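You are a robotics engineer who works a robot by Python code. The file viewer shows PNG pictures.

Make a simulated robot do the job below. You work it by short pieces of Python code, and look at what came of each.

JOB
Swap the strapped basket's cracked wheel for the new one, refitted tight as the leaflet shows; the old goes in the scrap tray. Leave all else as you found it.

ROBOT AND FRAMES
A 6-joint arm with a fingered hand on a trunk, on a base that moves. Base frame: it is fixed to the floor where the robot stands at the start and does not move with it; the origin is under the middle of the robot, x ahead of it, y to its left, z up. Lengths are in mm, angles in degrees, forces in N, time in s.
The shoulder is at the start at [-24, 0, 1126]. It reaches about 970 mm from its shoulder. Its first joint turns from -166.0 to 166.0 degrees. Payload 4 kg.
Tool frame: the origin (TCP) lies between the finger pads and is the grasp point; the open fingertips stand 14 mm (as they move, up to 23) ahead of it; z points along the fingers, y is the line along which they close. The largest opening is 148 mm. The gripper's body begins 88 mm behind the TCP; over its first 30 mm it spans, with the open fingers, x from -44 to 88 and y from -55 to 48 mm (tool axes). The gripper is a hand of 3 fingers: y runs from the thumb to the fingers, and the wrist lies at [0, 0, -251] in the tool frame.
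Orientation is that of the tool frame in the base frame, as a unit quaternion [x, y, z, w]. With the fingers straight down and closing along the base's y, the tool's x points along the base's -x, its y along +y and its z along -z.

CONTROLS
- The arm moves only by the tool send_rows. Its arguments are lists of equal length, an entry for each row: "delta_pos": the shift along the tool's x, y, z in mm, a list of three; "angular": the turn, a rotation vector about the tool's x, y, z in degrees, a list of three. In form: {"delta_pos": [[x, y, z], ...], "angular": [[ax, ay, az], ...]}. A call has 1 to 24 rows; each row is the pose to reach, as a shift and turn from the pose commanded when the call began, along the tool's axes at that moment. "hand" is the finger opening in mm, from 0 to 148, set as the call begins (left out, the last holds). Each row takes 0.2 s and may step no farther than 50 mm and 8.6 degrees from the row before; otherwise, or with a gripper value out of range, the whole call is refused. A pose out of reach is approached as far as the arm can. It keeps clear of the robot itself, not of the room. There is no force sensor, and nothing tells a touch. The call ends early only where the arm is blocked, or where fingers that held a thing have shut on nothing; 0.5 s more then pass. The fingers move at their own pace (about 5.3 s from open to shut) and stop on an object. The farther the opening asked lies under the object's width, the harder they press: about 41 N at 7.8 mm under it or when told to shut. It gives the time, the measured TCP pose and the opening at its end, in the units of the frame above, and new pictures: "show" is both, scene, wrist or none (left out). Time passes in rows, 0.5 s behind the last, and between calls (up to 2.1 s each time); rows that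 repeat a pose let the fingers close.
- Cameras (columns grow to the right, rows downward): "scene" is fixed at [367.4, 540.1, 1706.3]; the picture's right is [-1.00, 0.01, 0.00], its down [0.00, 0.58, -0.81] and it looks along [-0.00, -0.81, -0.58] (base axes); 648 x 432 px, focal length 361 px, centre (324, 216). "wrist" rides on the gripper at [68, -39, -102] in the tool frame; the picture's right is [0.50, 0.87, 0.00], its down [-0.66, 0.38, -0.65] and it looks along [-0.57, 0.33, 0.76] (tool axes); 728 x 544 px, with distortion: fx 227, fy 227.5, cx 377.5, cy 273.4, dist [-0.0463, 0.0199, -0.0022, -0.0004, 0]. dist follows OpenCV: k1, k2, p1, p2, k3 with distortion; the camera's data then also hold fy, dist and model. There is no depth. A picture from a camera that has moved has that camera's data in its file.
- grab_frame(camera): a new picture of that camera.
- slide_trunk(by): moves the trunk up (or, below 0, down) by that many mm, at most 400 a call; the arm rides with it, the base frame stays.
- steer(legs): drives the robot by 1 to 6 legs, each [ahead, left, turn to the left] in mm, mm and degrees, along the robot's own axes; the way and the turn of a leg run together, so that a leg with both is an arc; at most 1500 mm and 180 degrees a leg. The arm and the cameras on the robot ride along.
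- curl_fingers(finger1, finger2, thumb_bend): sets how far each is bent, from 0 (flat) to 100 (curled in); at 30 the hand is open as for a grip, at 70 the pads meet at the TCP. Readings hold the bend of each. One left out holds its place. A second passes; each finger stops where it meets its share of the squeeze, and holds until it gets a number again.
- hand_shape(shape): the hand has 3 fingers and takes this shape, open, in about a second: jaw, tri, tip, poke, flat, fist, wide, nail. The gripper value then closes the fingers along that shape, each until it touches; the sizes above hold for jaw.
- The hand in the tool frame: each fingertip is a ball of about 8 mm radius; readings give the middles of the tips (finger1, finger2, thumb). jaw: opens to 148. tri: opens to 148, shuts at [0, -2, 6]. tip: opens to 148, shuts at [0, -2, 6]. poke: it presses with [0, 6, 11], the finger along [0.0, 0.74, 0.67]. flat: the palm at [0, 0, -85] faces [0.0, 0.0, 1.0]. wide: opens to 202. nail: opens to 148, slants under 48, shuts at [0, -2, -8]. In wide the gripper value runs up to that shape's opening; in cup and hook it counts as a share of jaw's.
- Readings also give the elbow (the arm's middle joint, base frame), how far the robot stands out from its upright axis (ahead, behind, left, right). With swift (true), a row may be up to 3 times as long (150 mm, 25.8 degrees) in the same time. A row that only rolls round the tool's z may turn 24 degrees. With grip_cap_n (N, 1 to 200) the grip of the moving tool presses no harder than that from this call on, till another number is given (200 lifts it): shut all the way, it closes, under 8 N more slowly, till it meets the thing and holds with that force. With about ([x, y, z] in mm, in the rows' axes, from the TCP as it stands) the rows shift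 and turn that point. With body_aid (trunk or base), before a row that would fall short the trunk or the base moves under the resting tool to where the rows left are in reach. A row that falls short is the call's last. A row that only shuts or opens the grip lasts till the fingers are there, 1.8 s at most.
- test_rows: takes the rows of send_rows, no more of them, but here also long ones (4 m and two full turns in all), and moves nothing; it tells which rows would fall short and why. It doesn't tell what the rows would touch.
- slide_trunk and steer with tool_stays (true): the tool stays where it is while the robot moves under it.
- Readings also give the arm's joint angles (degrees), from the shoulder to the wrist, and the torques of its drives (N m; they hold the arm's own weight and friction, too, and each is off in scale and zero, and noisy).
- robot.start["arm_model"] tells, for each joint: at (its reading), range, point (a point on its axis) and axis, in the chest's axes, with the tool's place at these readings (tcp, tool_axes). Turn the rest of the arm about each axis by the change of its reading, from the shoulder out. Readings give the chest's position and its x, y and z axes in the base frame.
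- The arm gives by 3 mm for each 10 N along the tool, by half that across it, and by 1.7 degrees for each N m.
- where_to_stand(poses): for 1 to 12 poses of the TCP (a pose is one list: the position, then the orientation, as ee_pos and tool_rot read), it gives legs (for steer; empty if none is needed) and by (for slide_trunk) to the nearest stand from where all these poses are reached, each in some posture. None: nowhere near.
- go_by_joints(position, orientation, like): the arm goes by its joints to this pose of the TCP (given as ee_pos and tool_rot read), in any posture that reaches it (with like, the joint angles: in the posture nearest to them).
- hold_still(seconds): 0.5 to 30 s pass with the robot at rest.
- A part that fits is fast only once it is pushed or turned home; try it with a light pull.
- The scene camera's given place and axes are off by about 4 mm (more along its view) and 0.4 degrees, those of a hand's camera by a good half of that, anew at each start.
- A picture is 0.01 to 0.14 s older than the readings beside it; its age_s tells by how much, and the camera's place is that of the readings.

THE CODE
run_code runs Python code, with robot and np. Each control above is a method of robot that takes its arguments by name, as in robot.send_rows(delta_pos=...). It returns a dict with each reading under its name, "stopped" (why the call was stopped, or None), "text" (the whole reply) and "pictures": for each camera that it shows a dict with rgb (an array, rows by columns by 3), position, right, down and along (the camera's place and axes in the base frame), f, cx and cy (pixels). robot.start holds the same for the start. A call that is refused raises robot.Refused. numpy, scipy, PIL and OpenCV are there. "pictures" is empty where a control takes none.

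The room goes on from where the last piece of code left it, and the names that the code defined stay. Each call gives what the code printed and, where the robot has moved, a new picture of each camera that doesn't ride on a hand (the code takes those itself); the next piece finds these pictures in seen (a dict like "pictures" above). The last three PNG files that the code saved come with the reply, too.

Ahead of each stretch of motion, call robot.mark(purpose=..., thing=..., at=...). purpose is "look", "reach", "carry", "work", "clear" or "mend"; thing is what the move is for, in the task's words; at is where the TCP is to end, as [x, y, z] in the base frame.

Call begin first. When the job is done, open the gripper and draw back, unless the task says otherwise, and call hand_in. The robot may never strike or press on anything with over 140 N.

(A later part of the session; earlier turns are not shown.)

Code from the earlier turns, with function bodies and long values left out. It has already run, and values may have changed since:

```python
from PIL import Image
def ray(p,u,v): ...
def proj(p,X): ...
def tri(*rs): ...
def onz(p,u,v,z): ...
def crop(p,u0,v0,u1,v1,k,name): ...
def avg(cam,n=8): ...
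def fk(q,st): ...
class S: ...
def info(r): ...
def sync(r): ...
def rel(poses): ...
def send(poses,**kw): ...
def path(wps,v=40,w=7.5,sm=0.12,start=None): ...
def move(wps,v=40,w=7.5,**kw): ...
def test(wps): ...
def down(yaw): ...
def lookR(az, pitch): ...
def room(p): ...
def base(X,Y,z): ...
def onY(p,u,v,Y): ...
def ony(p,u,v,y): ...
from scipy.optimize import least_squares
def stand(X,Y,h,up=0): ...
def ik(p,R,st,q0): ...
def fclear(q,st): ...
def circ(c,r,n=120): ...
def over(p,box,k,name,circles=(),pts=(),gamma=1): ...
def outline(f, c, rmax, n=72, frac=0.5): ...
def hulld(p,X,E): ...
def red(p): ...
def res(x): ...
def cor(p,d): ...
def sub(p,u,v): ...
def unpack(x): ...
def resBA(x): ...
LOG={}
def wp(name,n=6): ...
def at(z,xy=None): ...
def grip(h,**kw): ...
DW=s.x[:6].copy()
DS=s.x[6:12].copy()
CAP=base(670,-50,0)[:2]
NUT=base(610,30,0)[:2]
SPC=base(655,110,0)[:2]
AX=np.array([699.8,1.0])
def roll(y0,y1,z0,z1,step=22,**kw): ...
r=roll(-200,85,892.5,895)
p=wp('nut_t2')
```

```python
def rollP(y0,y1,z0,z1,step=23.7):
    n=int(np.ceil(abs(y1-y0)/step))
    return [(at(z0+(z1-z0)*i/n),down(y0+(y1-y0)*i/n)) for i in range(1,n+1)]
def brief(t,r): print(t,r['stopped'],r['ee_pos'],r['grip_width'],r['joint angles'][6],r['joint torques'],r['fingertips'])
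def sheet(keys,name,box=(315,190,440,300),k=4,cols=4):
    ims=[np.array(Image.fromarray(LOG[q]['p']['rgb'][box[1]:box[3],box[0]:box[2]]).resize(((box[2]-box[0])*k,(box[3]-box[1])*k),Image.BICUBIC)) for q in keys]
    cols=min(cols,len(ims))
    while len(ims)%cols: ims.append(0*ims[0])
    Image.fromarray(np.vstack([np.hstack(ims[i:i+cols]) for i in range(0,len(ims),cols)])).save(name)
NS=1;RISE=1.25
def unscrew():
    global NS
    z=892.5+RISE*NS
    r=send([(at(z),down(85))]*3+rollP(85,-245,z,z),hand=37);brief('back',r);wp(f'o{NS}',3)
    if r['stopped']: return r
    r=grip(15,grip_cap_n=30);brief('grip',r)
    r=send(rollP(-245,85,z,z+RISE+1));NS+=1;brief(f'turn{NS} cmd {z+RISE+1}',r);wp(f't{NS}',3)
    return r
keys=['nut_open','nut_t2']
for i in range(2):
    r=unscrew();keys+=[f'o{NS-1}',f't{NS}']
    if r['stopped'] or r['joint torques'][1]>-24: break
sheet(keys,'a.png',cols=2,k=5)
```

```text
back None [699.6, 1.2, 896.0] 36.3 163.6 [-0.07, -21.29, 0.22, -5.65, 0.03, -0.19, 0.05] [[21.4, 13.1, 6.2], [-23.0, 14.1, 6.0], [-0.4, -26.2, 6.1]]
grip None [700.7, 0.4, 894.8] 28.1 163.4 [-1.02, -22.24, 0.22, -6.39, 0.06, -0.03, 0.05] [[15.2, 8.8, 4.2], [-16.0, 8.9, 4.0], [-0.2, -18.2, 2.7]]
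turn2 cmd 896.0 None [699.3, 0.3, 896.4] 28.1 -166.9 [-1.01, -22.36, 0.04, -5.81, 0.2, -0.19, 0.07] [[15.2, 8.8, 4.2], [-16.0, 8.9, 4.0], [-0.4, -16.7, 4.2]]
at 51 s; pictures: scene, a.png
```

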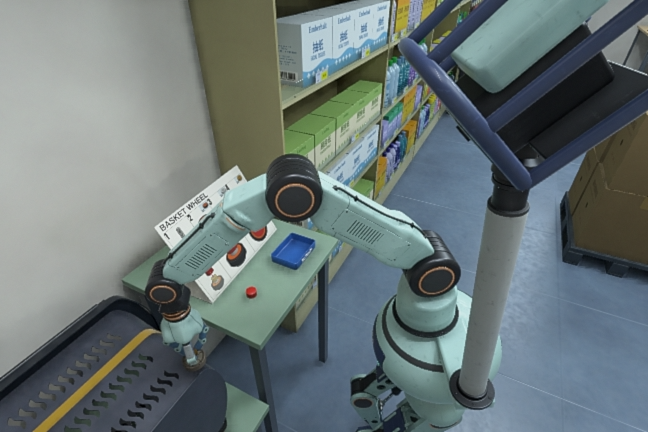

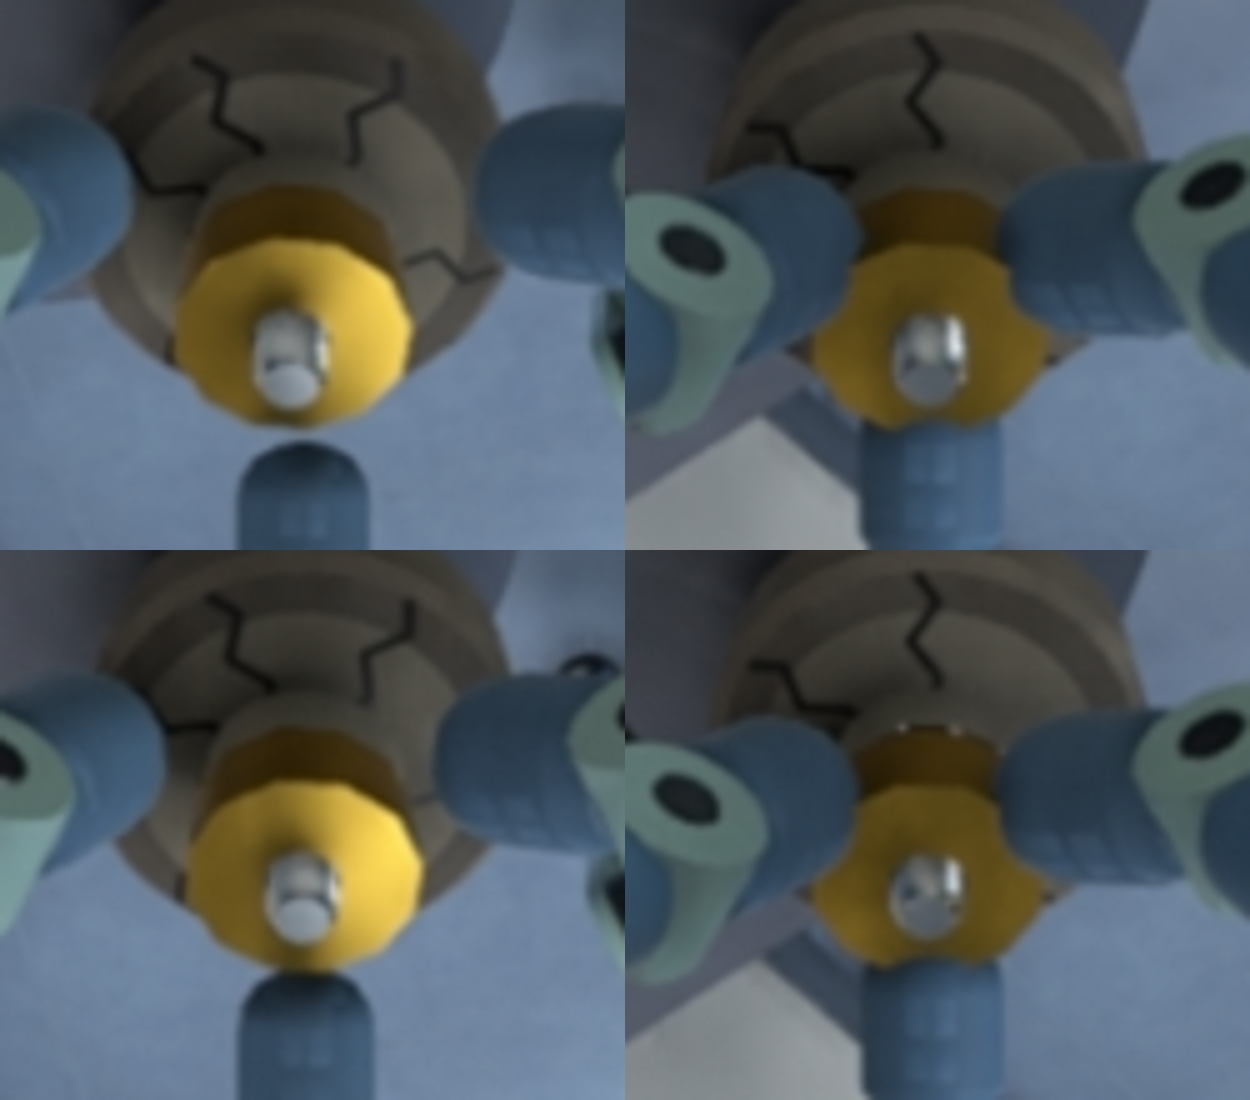

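```python
r=send([(at(897.5),down(85)),(at(899),down(85))]);brief('pull',r);wp('pull2')
sheet(['t2','pull2'],'a.png',k=6)
```

```text
pull None [698.7, 0.2, 894.5] 28.1 -166.9 [-0.95, -26.58, 0.21, -7.53, 0.07, -0.02, 0.06] [[15.2, 8.8, 4.2], [-16.0, 8.9, 4.0], [-0.4, -16.7, 4.2]]
at 51 s; pictures: scene, a.png
```

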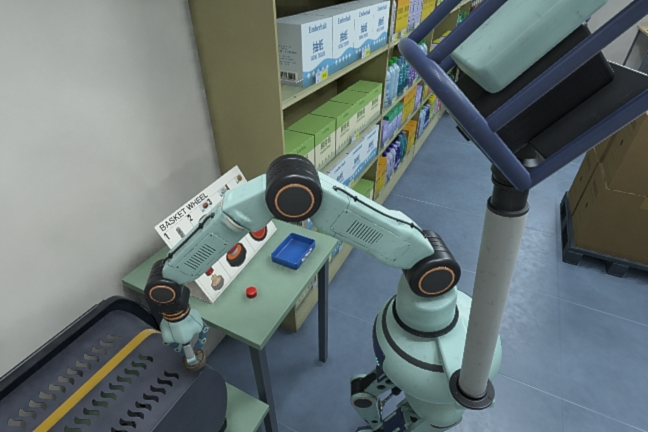

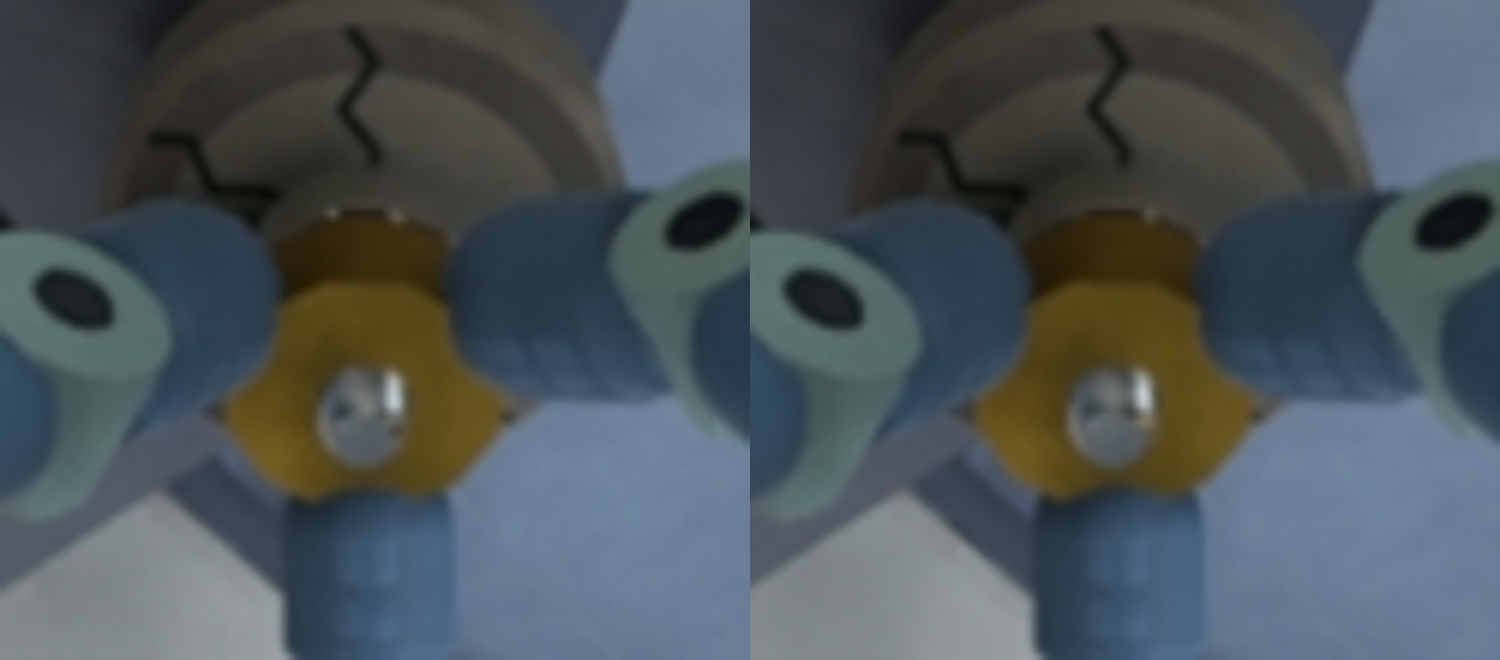

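```python
RISE=1.5
def unscrew():
    global NS
    z=892.0+RISE*NS
    r=send([(at(z+.5),down(85))]*2+rollP(85,-245,z,z),hand=37);brief('back',r);wp(f'o{NS}',3)
    if r['stopped']: return r
    r=grip(15,grip_cap_n=30);brief('grip',r)
    r=send(rollP(-245,85,z,z+RISE+3.5));NS+=1;brief(f'turn{NS} cmd {z+RISE+3.5}',r);wp(f't{NS}',3)
    return r
keys=['o1','t2']
for i in range(2):
    r=unscrew();keys+=[f'o{NS-1}',f't{NS}']
    if r['stopped'] or r['joint torques'][1]>-24.5: break
sheet(keys,'a.png',cols=2,k=5)
```

```text
back None [699.6, 1.7, 894.6] 35.9 163.5 [-1.17, -21.61, 0.02, -5.97, -0.04, -0.18, 0.01] [[23.5, 13.4, 6.2], [-22.5, 13.1, 6.5], [-0.3, -26.1, 5.7]]
grip None [700.3, 1.1, 893.5] 21.6 163.3 [-0.17, -23.0, 0.19, -6.16, -0.1, 0.38, 0.02] [[15.7, 10.7, 5.3], [-14.3, 9.1, 5.3], [0.8, -17.3, 5.0]]
turn3 cmd 900.0 None [700.8, 0.6, 895.9] 21.1 -166.5 [-1.23, -28.13, 0.33, -8.47, -0.03, 0.43, 0.07] [[16.3, 8.6, 5.2], [-14.3, 9.1, 5.3], [0.8, -17.3, 5.0]]
back None [699.3, 0.6, 896.0] 36.9 163.2 [-0.85, -22.83, 0.11, -5.99, -0.01, -0.16, 0.03] [[23.3, 13.2, 5.8], [-22.7, 13.0, 6.5], [-0.4, -26.9, 6.0]]
grip None [700.4, -0.2, 895.9] 27.7 163.0 [-1.21, -23.05, 0.1, -6.86, 0.1, -0.02, 0.03] [[15.9, 8.6, 4.1], [-14.4, 9.2, 4.4], [0.1, -17.1, 3.7]]
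turn4 cmd 901.5 None [699.4, 1.1, 898.9] 27.4 -166.4 [-1.21, -29.28, -0.1, -9.39, -0.07, -0.3, 0.05] [[15.9, 8.6, 4.1], [-14.4, 9.2, 4.4], [0.1, -17.1, 3.7]]
at 67 s; pictures: scene, a.png
```

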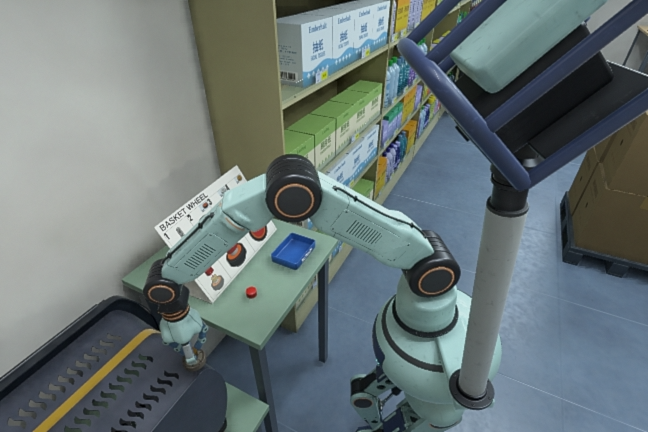

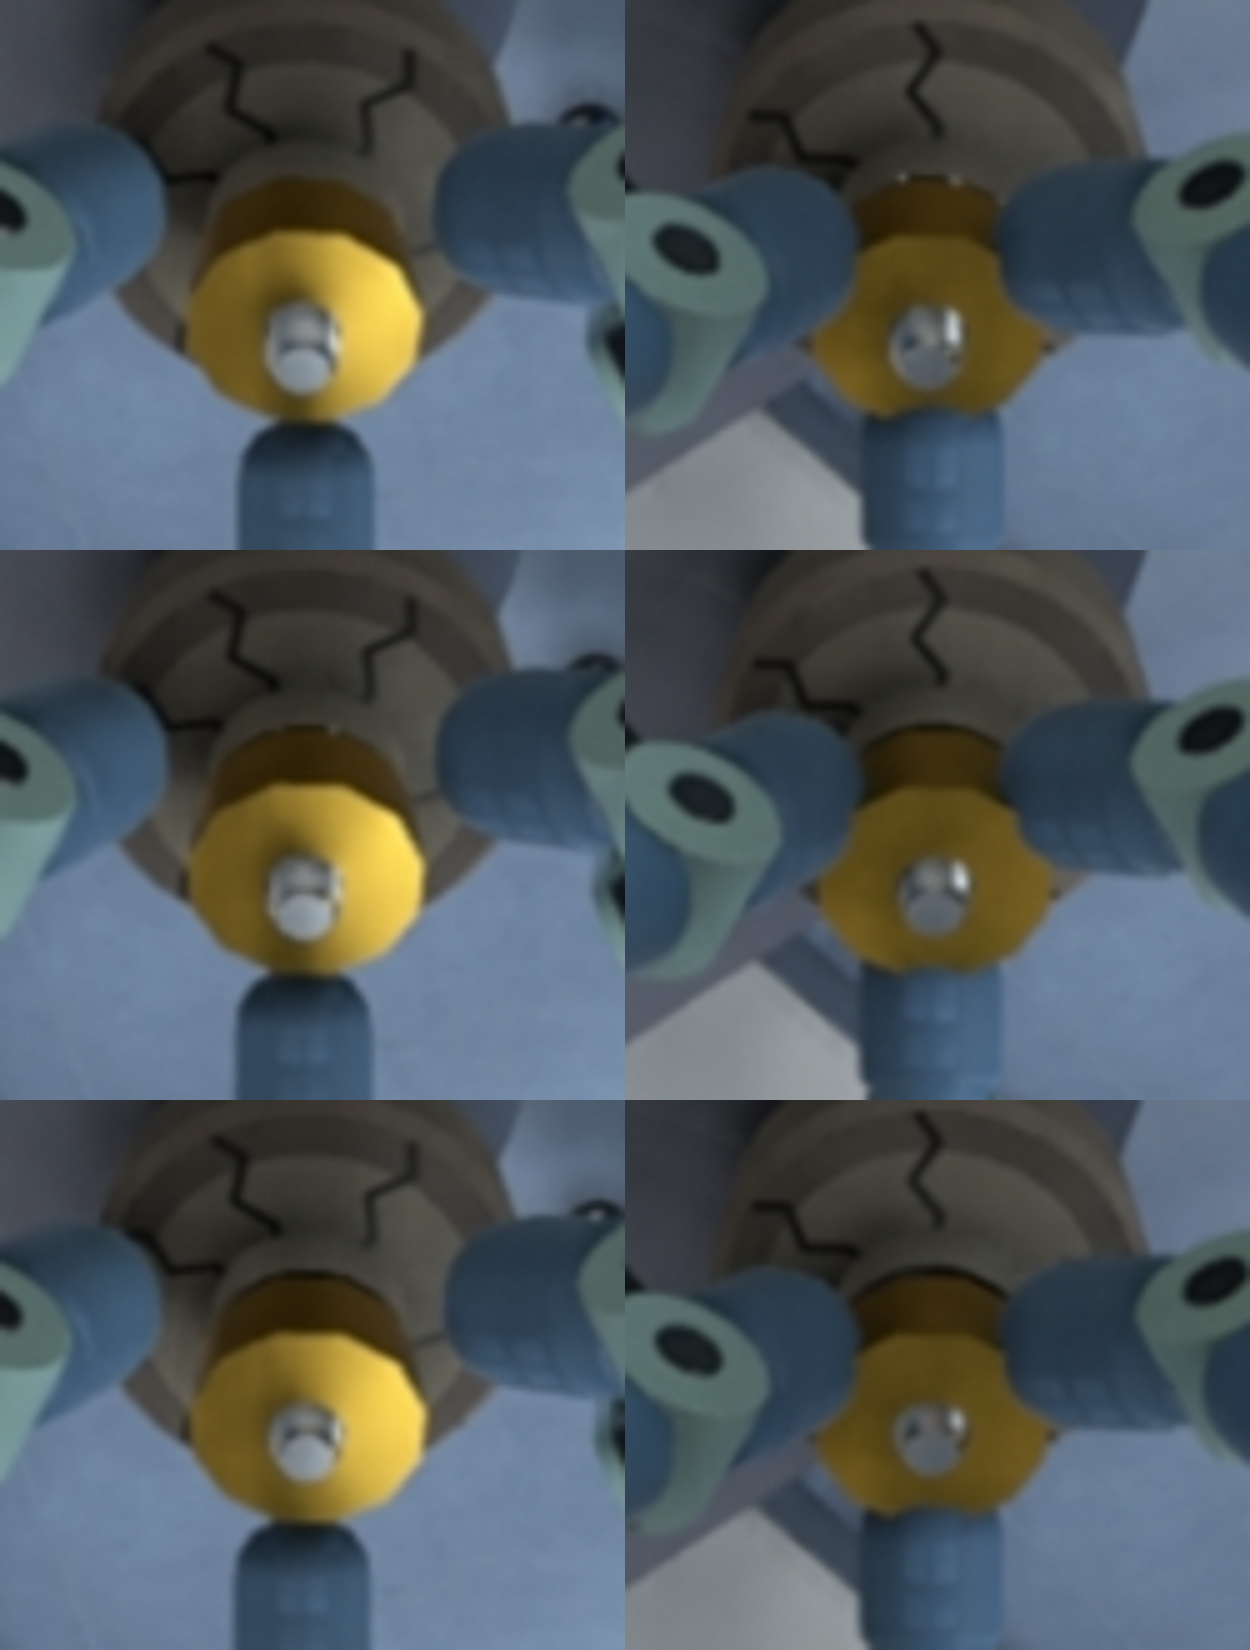

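```python
RISE=1.17
def unscrew():
    global NS
    z=892.8+RISE*NS
    r=send([(at(z+.5),down(85))]*2+rollP(85,-245,z,z),hand=37);brief('back',r);wp(f'o{NS}',3)
    if r['stopped']: return r
    r=grip(15,grip_cap_n=30)
    r=send(rollP(-245,85,z,z+RISE+3));NS+=1;brief(f'turn{NS} cmd {z+RISE+3:.1f}',r);wp(f't{NS}',3)
    return r
keys=[]
for i in range(4):
    r=unscrew();keys+=[f'o{NS-1}',f't{NS}']
    if r['stopped'] or r['joint torques'][1]>-24.5: break
sheet(keys,'a.png',cols=2,k=4)
```

```text
back None [699.4, 0.4, 897.0] 36.7 163.6 [-0.8, -22.48, 0.26, -6.12, 0.05, -0.05, 0.02] [[22.9, 11.9, 5.8], [-21.9, 12.8, 5.4], [-0.5, -26.5, 6.5]]
turn5 cmd 901.6 None [700.9, -0.3, 901.7] 28.4 -166.8 [-0.8, -22.17, 0.27, -6.45, 0.01, -0.1, 0.08] [[14.8, 8.3, 4.0], [-14.3, 9.8, 3.7], [-0.5, -17.1, 3.7]]
at 76 s; pictures: scene, a.png
```

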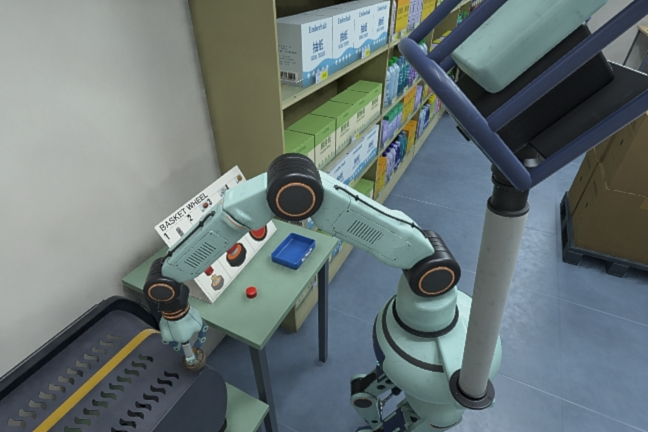

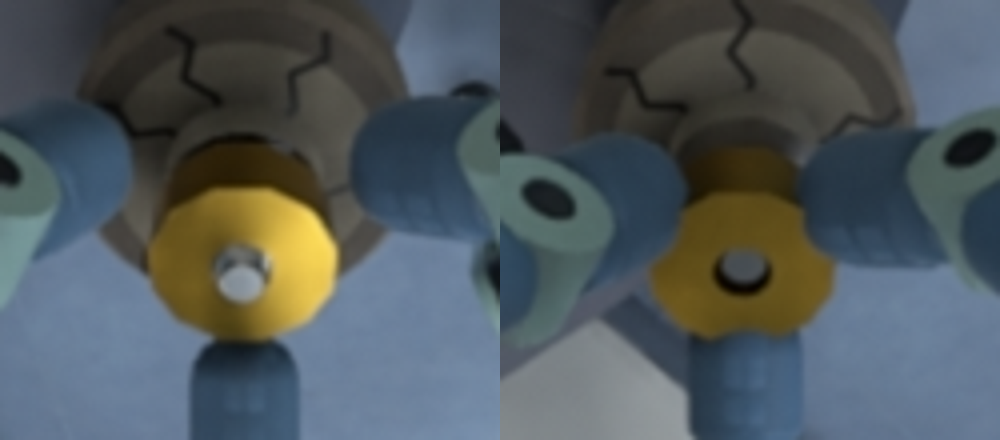

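```python
robot.mark(purpose='carry',thing='brass nut',at=at(814,NUT).round().tolist())
r=send([(at(z),down(85)) for z in (904,908,913,918,922)]);brief('up',r);wp('nut_lift')
D2=down(-27)
r=move([(at(940,AX*.9+NUT*.1),down(75)),(at(860,NUT),down(-20)),(at(822,NUT),D2)],v=40,w=8.4);brief('above',r);wp('nut_above_t')
sheet(['nut_lift','nut_above_t'],'a.png',box=(300,160,450,300),k=6)
```

```text
up None [701.2, 0.4, 921.8] 28.4 -166.6 [-0.94, -21.53, 0.13, -6.7, 0.05, 0.01, 0.03] [[14.8, 8.3, 4.0], [-14.3, 9.8, 3.7], [-0.5, -17.1, 3.7]]
above None [558.8, -251.5, 821.5] 28.5 -90.8 [0.61, -19.2, 0.06, -4.3, 0.07, 0.01, 0.01] [[14.8, 8.3, 4.0], [-14.2, 8.7, 3.2], [-0.1, -17.9, 4.1]]
at 81 s; pictures: scene, a.png
```

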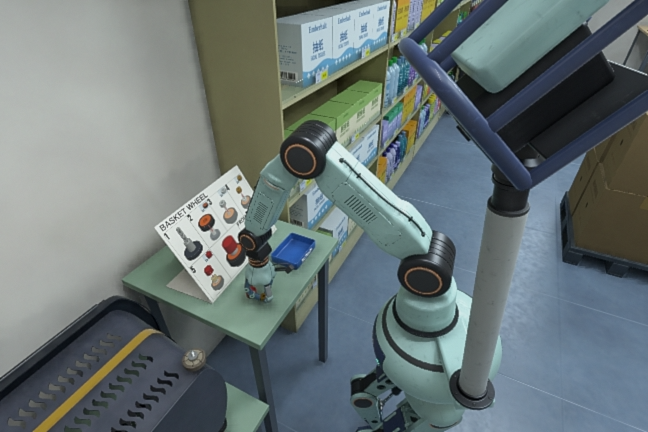

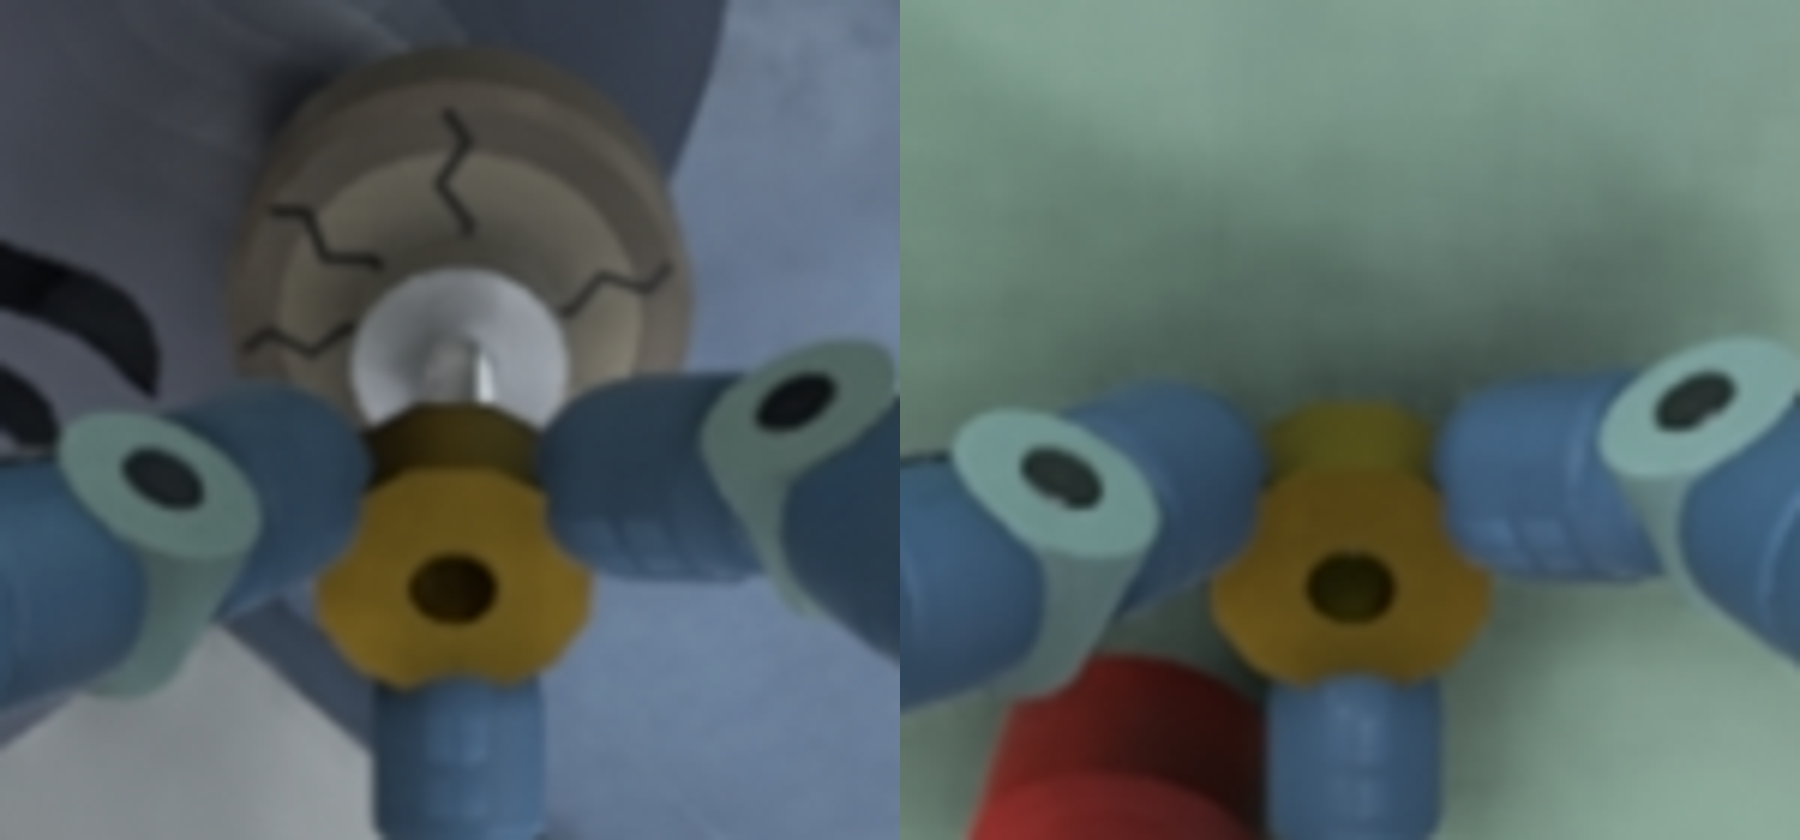

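```python
p=cor(LOG['nut_above_t']['p'],DW);sc=cor(avg('scene'),DS)
over(p,(0,0,728,544),2,'a.png',[(at(823,CAP),18)])
over(sc,(200,220,330,340),9,'b.png',[(at(823,CAP),18)])
print(onz(sc,251.5,290.5,823),room(onz(sc,251.5,290.5,823)),CAP,NUT,SPC)
```

```text
[ 598.8 -272.6  823. ] [657.  29. 823.] [ 574.27484622 -348.72396103] [ 557.13369475 -250.20400912] [ 633.54822831 -199.35305967]
at 81 s; pictures: a.png, b.png
```

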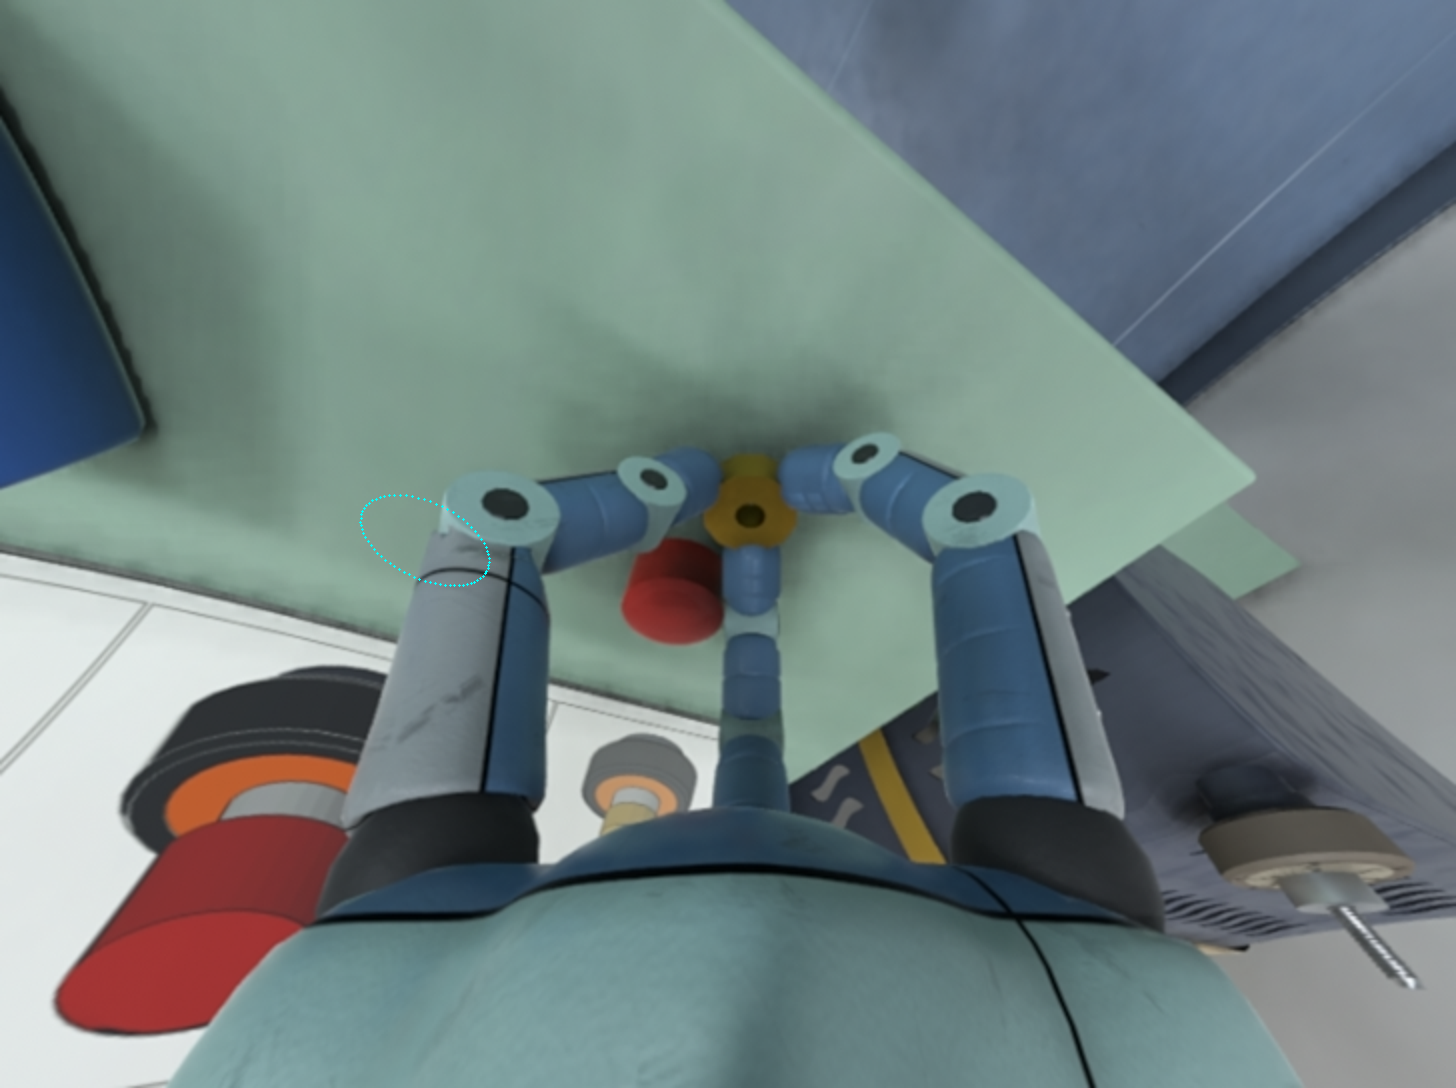

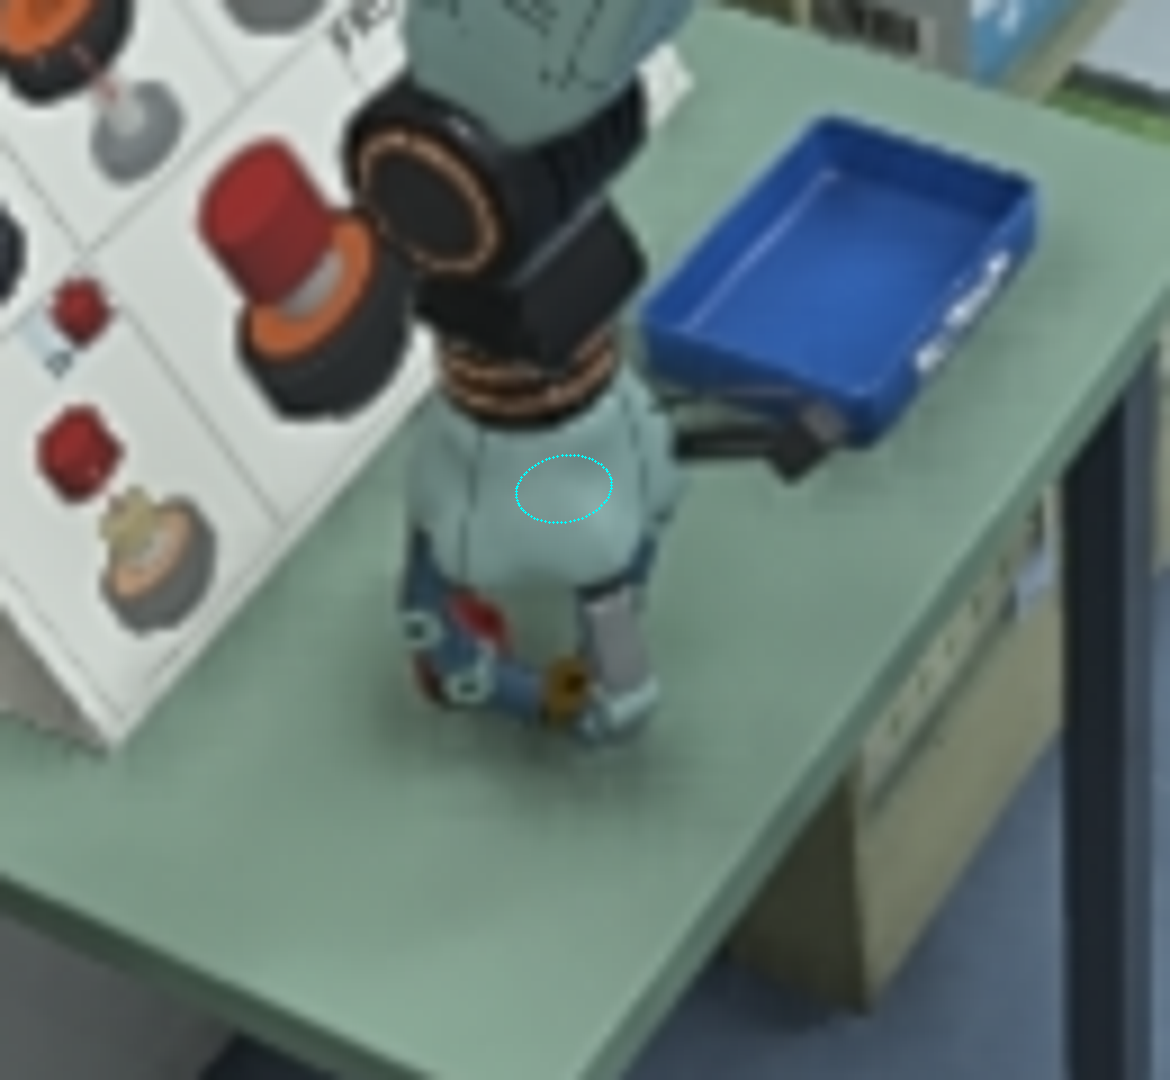

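```python
E=outline(red(p),[336,300],45);E=E[E[:,0]<358]
s=least_squares(lambda x:hulld(p,np.r_[circ([x[0],x[1],823.3],17.76),circ([x[0],x[1],802.6],17.76)],E),[598,-272],loss='soft_l1');print(s.x,np.std(s.fun));CAP=s.x.copy()
NUT=base(590,100,0)[:2];SPC=base(592,-45,0)[:2]
robot.mark(purpose='carry',thing='brass nut',at=at(814,NUT).round().tolist())
P=path([(at(824,NUT),D2)],v=25)+[(at(z,NUT),D2) for z in (820,817,815,814)]
r=send(P);brief('set',r);wp('nut_set')
robot.mark(purpose='clear',thing='brass nut',at=at(850,NUT).round().tolist())
r=grip(42);brief('rel',r);wp('nut_rel')
r=send([(at(z,NUT),D2) for z in (820,832,850)]);wp('nut_left')
sheet(['nut_set','nut_rel','nut_left'],'a.png',box=(300,160,450,300),k=4)
over(p,(570,360,728,510),7,'b.png',[(at(903),3),(at(882),12),(at(873),12),(at(872),28),(at(854),28)])
```

```text
[ 601.46948367 -275.45012983] 1.6607464837484378
set None [572.3, -178.5, 814.4] 28.5 -80.6 [0.36, -18.77, -0.21, -4.21, 0.1, -0.12, 0.04] [[14.8, 8.3, 4.0], [-14.2, 8.7, 3.2], [-0.1, -17.9, 4.1]]
rel None [571.8, -178.5, 815.0] 41.0 -80.5 [-0.21, -18.72, 0.35, -3.36, -0.04, 0.05, 0.08] [[25.2, 13.3, 6.6], [-24.5, 15.0, 5.3], [0.7, -27.8, 6.2]]
at 85 s; pictures: scene, a.png, b.png
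```

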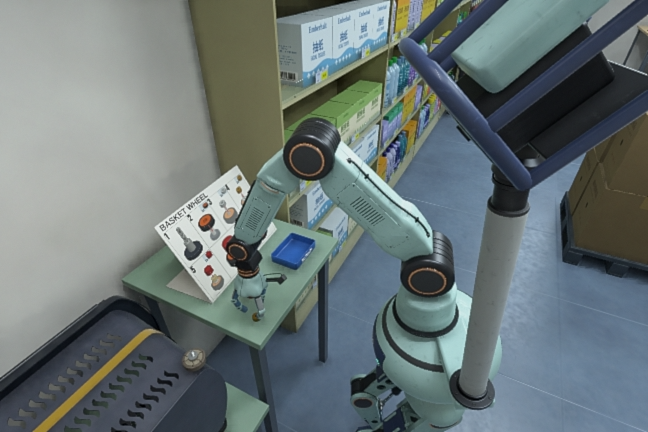

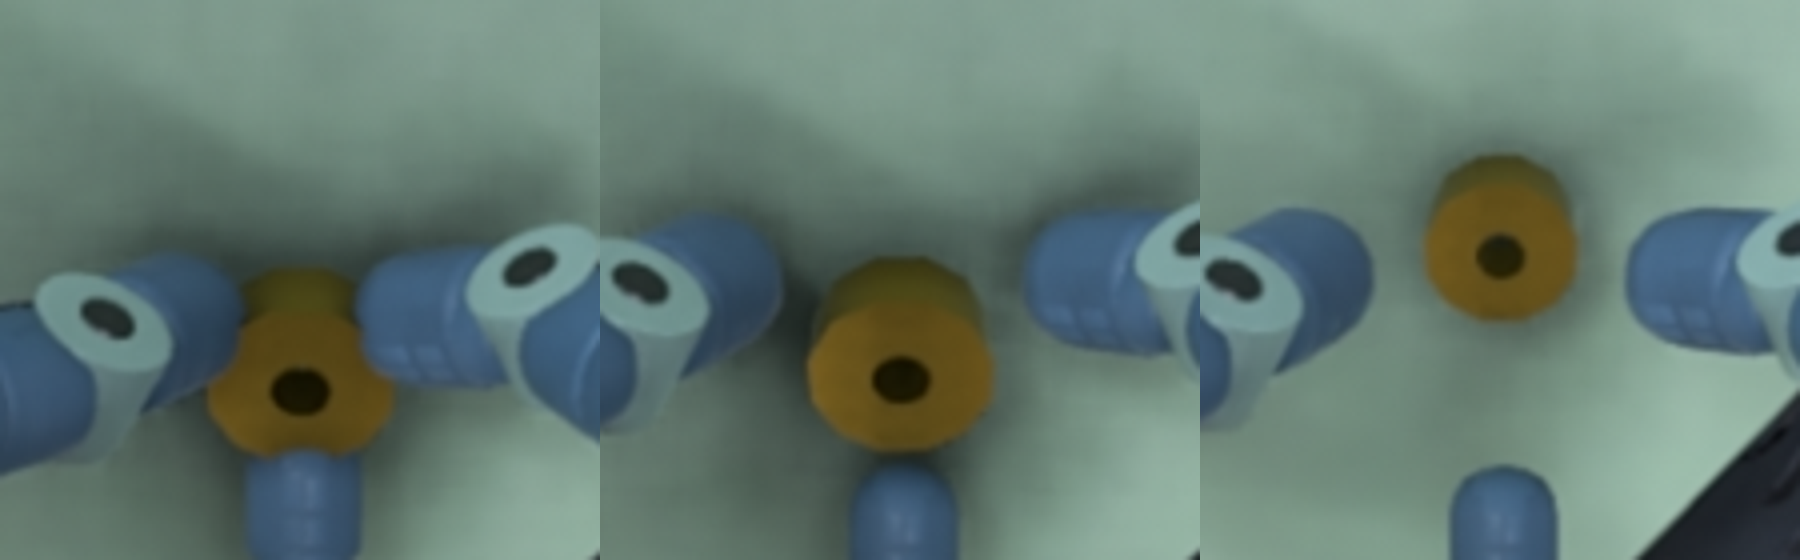

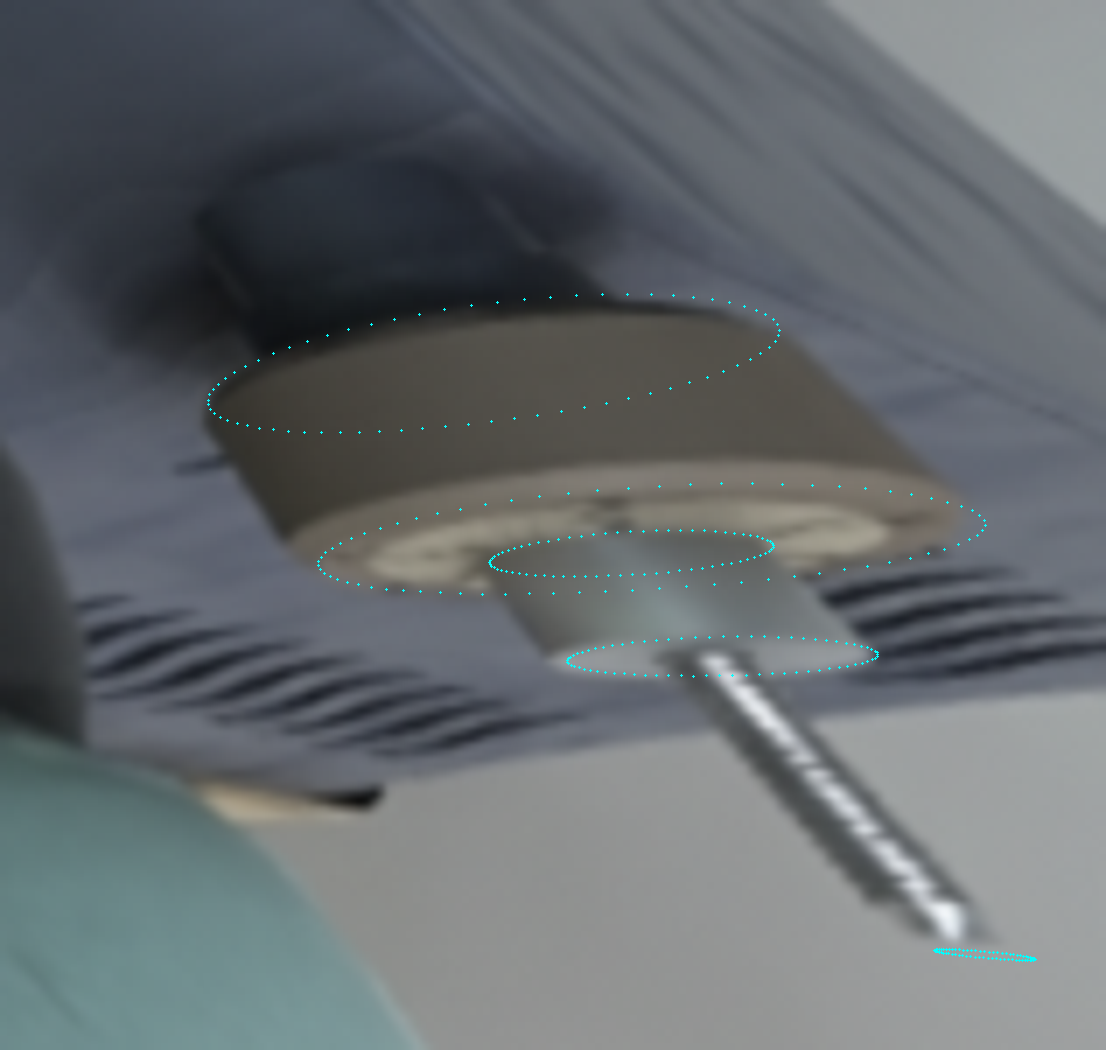

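```python
robot.mark(purpose='reach',thing='spacer',at=at(883.5).tolist())
r=move([(at(935,AX*.7+NUT*.3),down(-60)),(at(935),down(-87))],v=40,w=8.4);brief('above',r);wp('spc_above')
D3=down(-87)
r=send([(at(z),D3) for z in (925,908,894,886,883.5)]);brief('down',r);wp('spc_open')
sheet(['spc_above','spc_open'],'a.png',box=(300,150,450,300),k=6)
```

```text
above None [699.2, 1.1, 934.6] 42.1 5.8 [-0.3, -22.16, 0.24, -5.89, 0.17, -0.13, 0.02] [[25.2, 13.3, 6.6], [-24.5, 15.0, 5.3], [0.1, -29.2, 6.1]]
down None [699.4, 0.4, 885.3] 42.1 5.6 [-0.83, -20.6, -0.04, -4.65, 0.13, 0.02, 0.02] [[25.2, 13.3, 6.6], [-24.5, 15.0, 5.3], [0.1, -29.2, 6.1]]
at 89 s; pictures: scene, a.png
```

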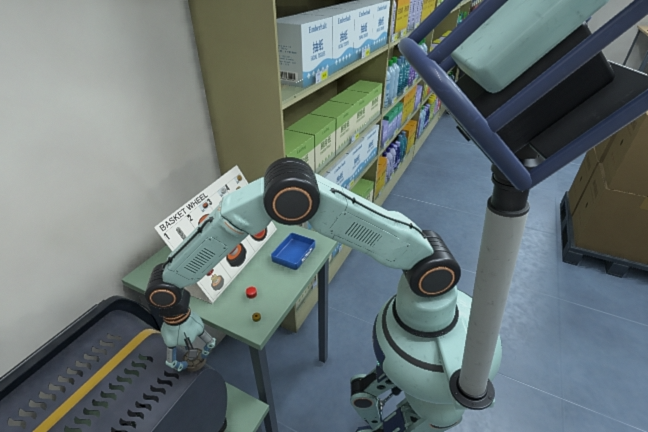

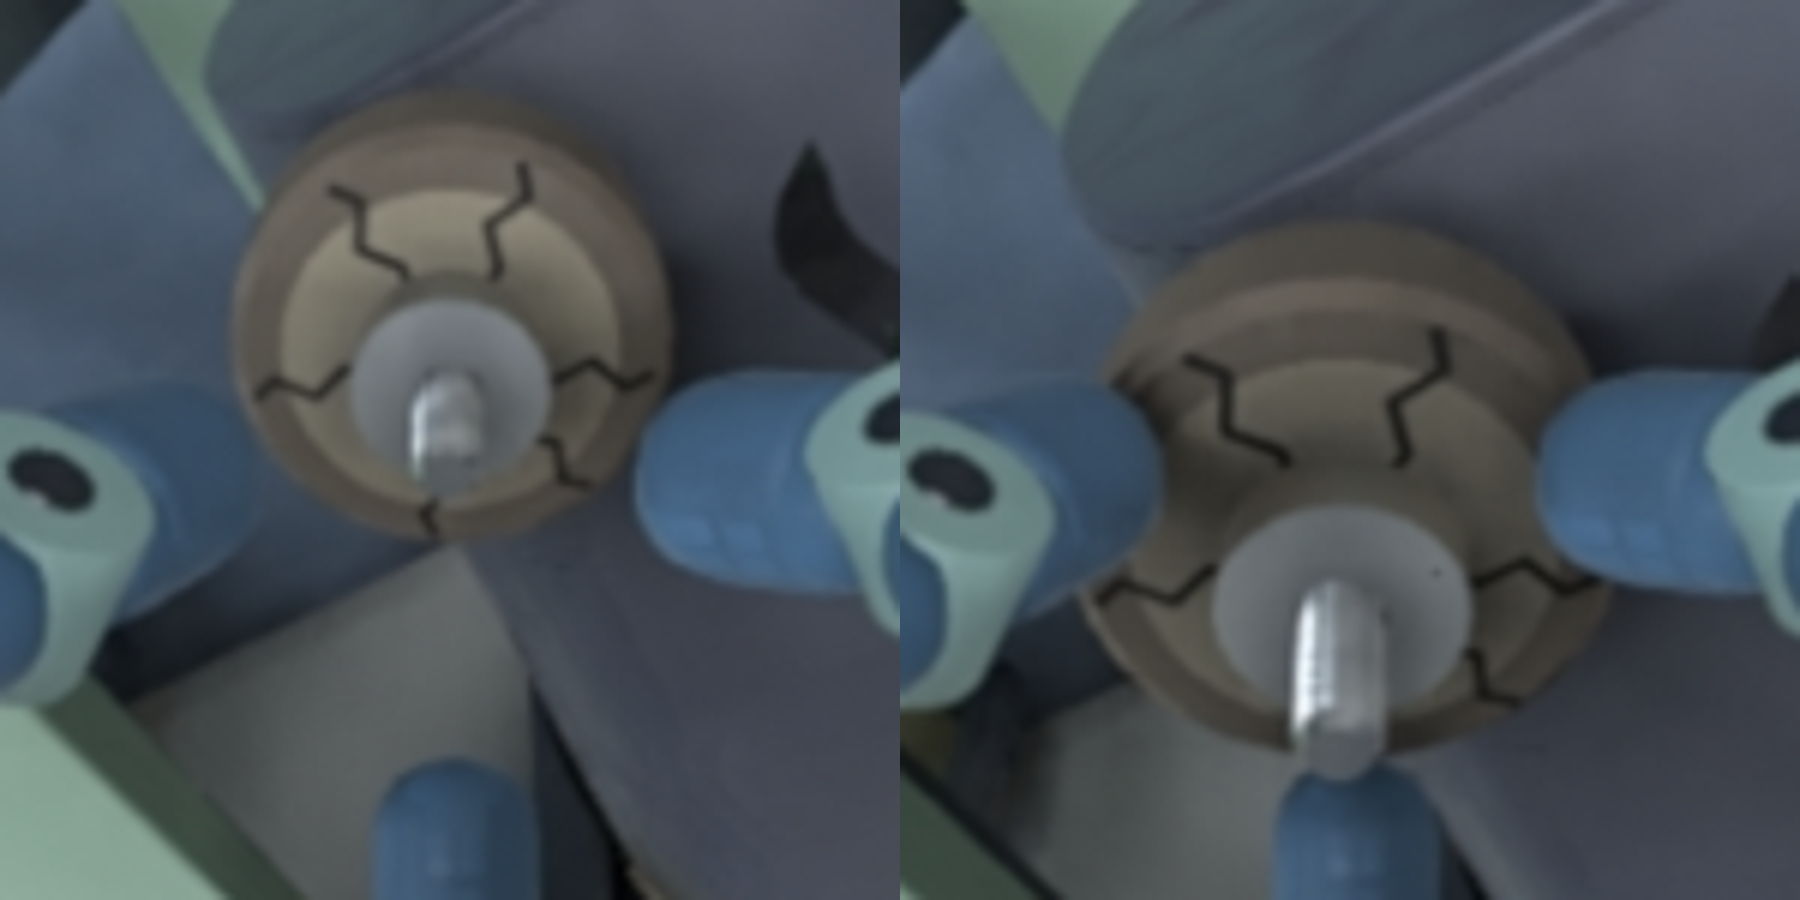

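```python
AX=np.array([699.5,0.7])
r=send([(at(883),D3)]*5,hand=14,grip_cap_n=16);brief('grip',r);wp('spc_grip')
robot.mark(purpose='carry',thing='spacer',at=at(813,SPC).round().tolist())
r=send([(at(z),D3) for z in (886,890,895,901,908,916,924)]);brief('up',r);wp('spc_lift')
sheet(['spc_grip','spc_lift'],'a.png',box=(300,150,450,300),k=6)
```

```text
grip None [698.4, 0.5, 884.2] 32.3 5.6 [-0.4, -20.94, 0.05, -6.84, -0.11, -1.29, 0.07] [[17.3, 9.0, 3.4], [-16.8, 10.0, 3.9], [0.2, -23.7, 5.7]]
up None [700.2, 0.8, 923.8] 13.1 5.6 [-1.05, -21.3, 0.03, -6.3, 0.04, 0.02, 0.05] [[11.2, 7.1, 5.7], [-10.8, 7.2, 5.1], [0.0, -13.9, 5.0]]
at 96 s; pictures: scene, a.png
```

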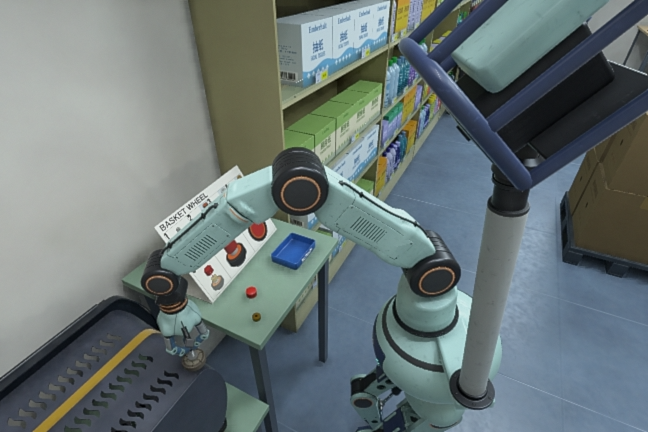

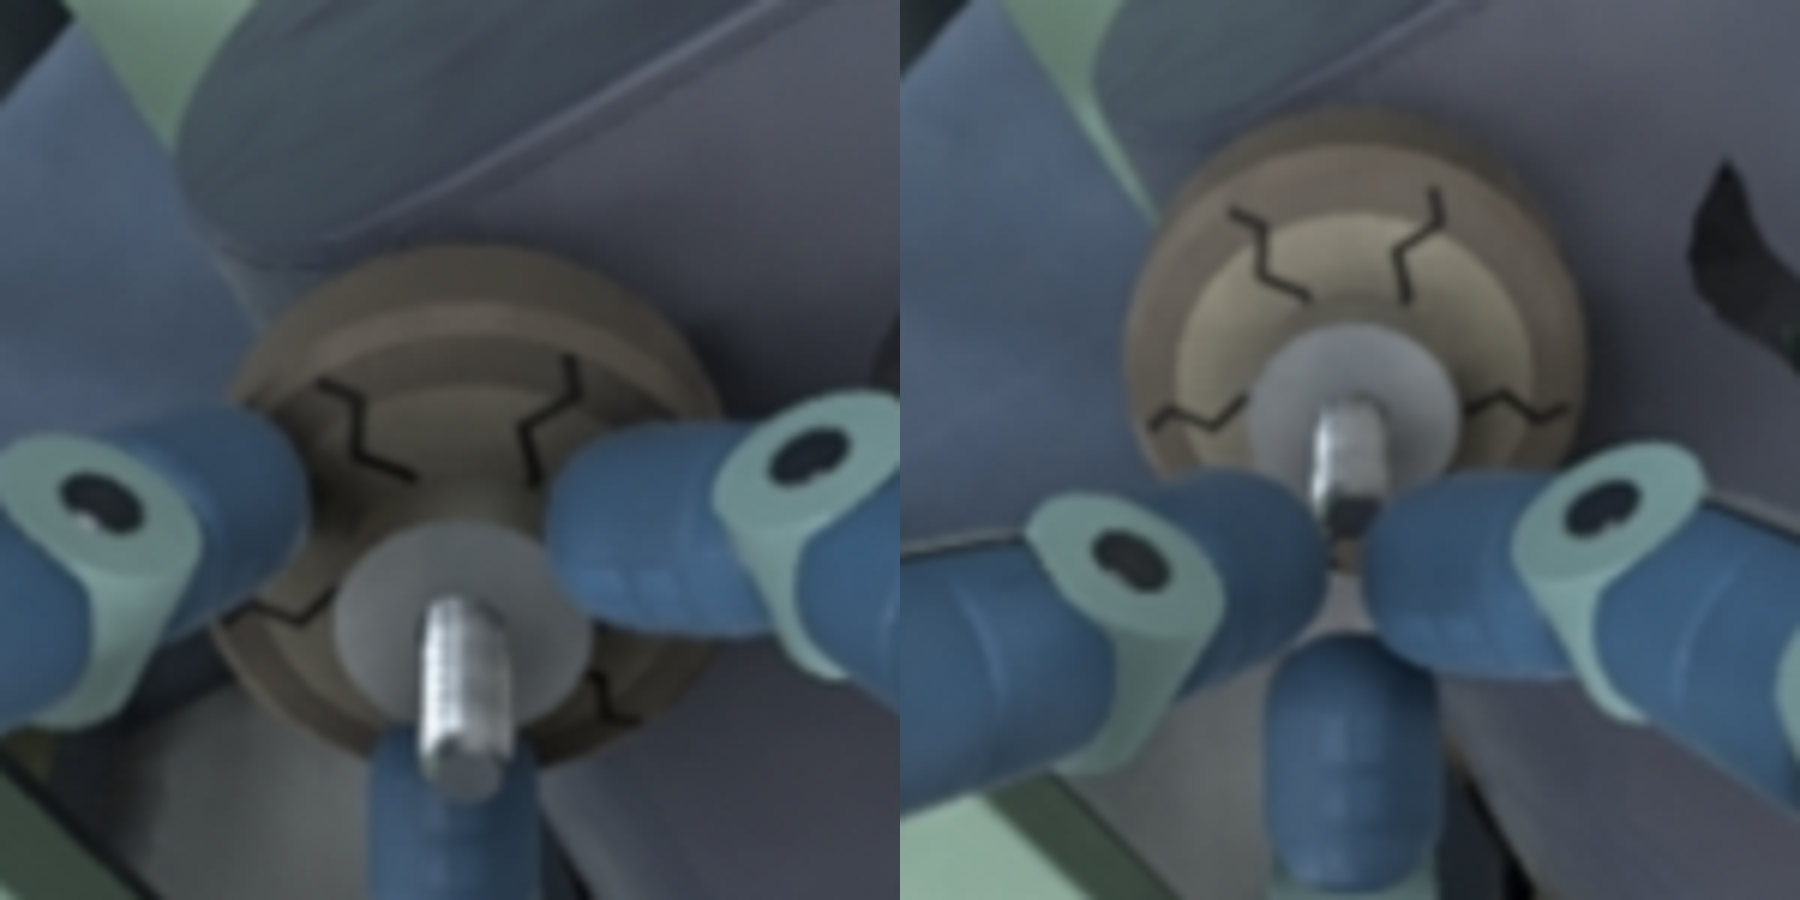

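```python
robot.mark(purpose='mend',thing='spacer',at=at(885.3).tolist())
r=send([(at(z),D3) for z in (921,915,908,901,894,888,885.3)],hand=33);brief('down',r);wp('spc_open2')
r=grip(14,grip_cap_n=22);brief('grip',r);wp('spc_grip2')
sheet(['spc_open2','spc_grip2'],'a.png',box=(300,150,450,300),k=6)
```

```text
down None [700.3, 0.2, 884.8] 33.0 5.6 [-0.69, -22.41, 0.24, -5.6, 0.08, -0.13, 0.03] [[20.4, 12.1, 6.2], [-20.7, 12.0, 6.2], [0.4, -24.2, 6.3]]
grip None [700.3, 0.2, 884.8] 22.3 5.6 [-0.86, -22.34, -0.07, -5.94, 0.09, -0.06, 0.07] [[13.4, 9.4, 5.0], [-14.4, 7.9, 4.9], [0.0, -16.7, 4.2]]
at 99 s; pictures: scene, a.png
```

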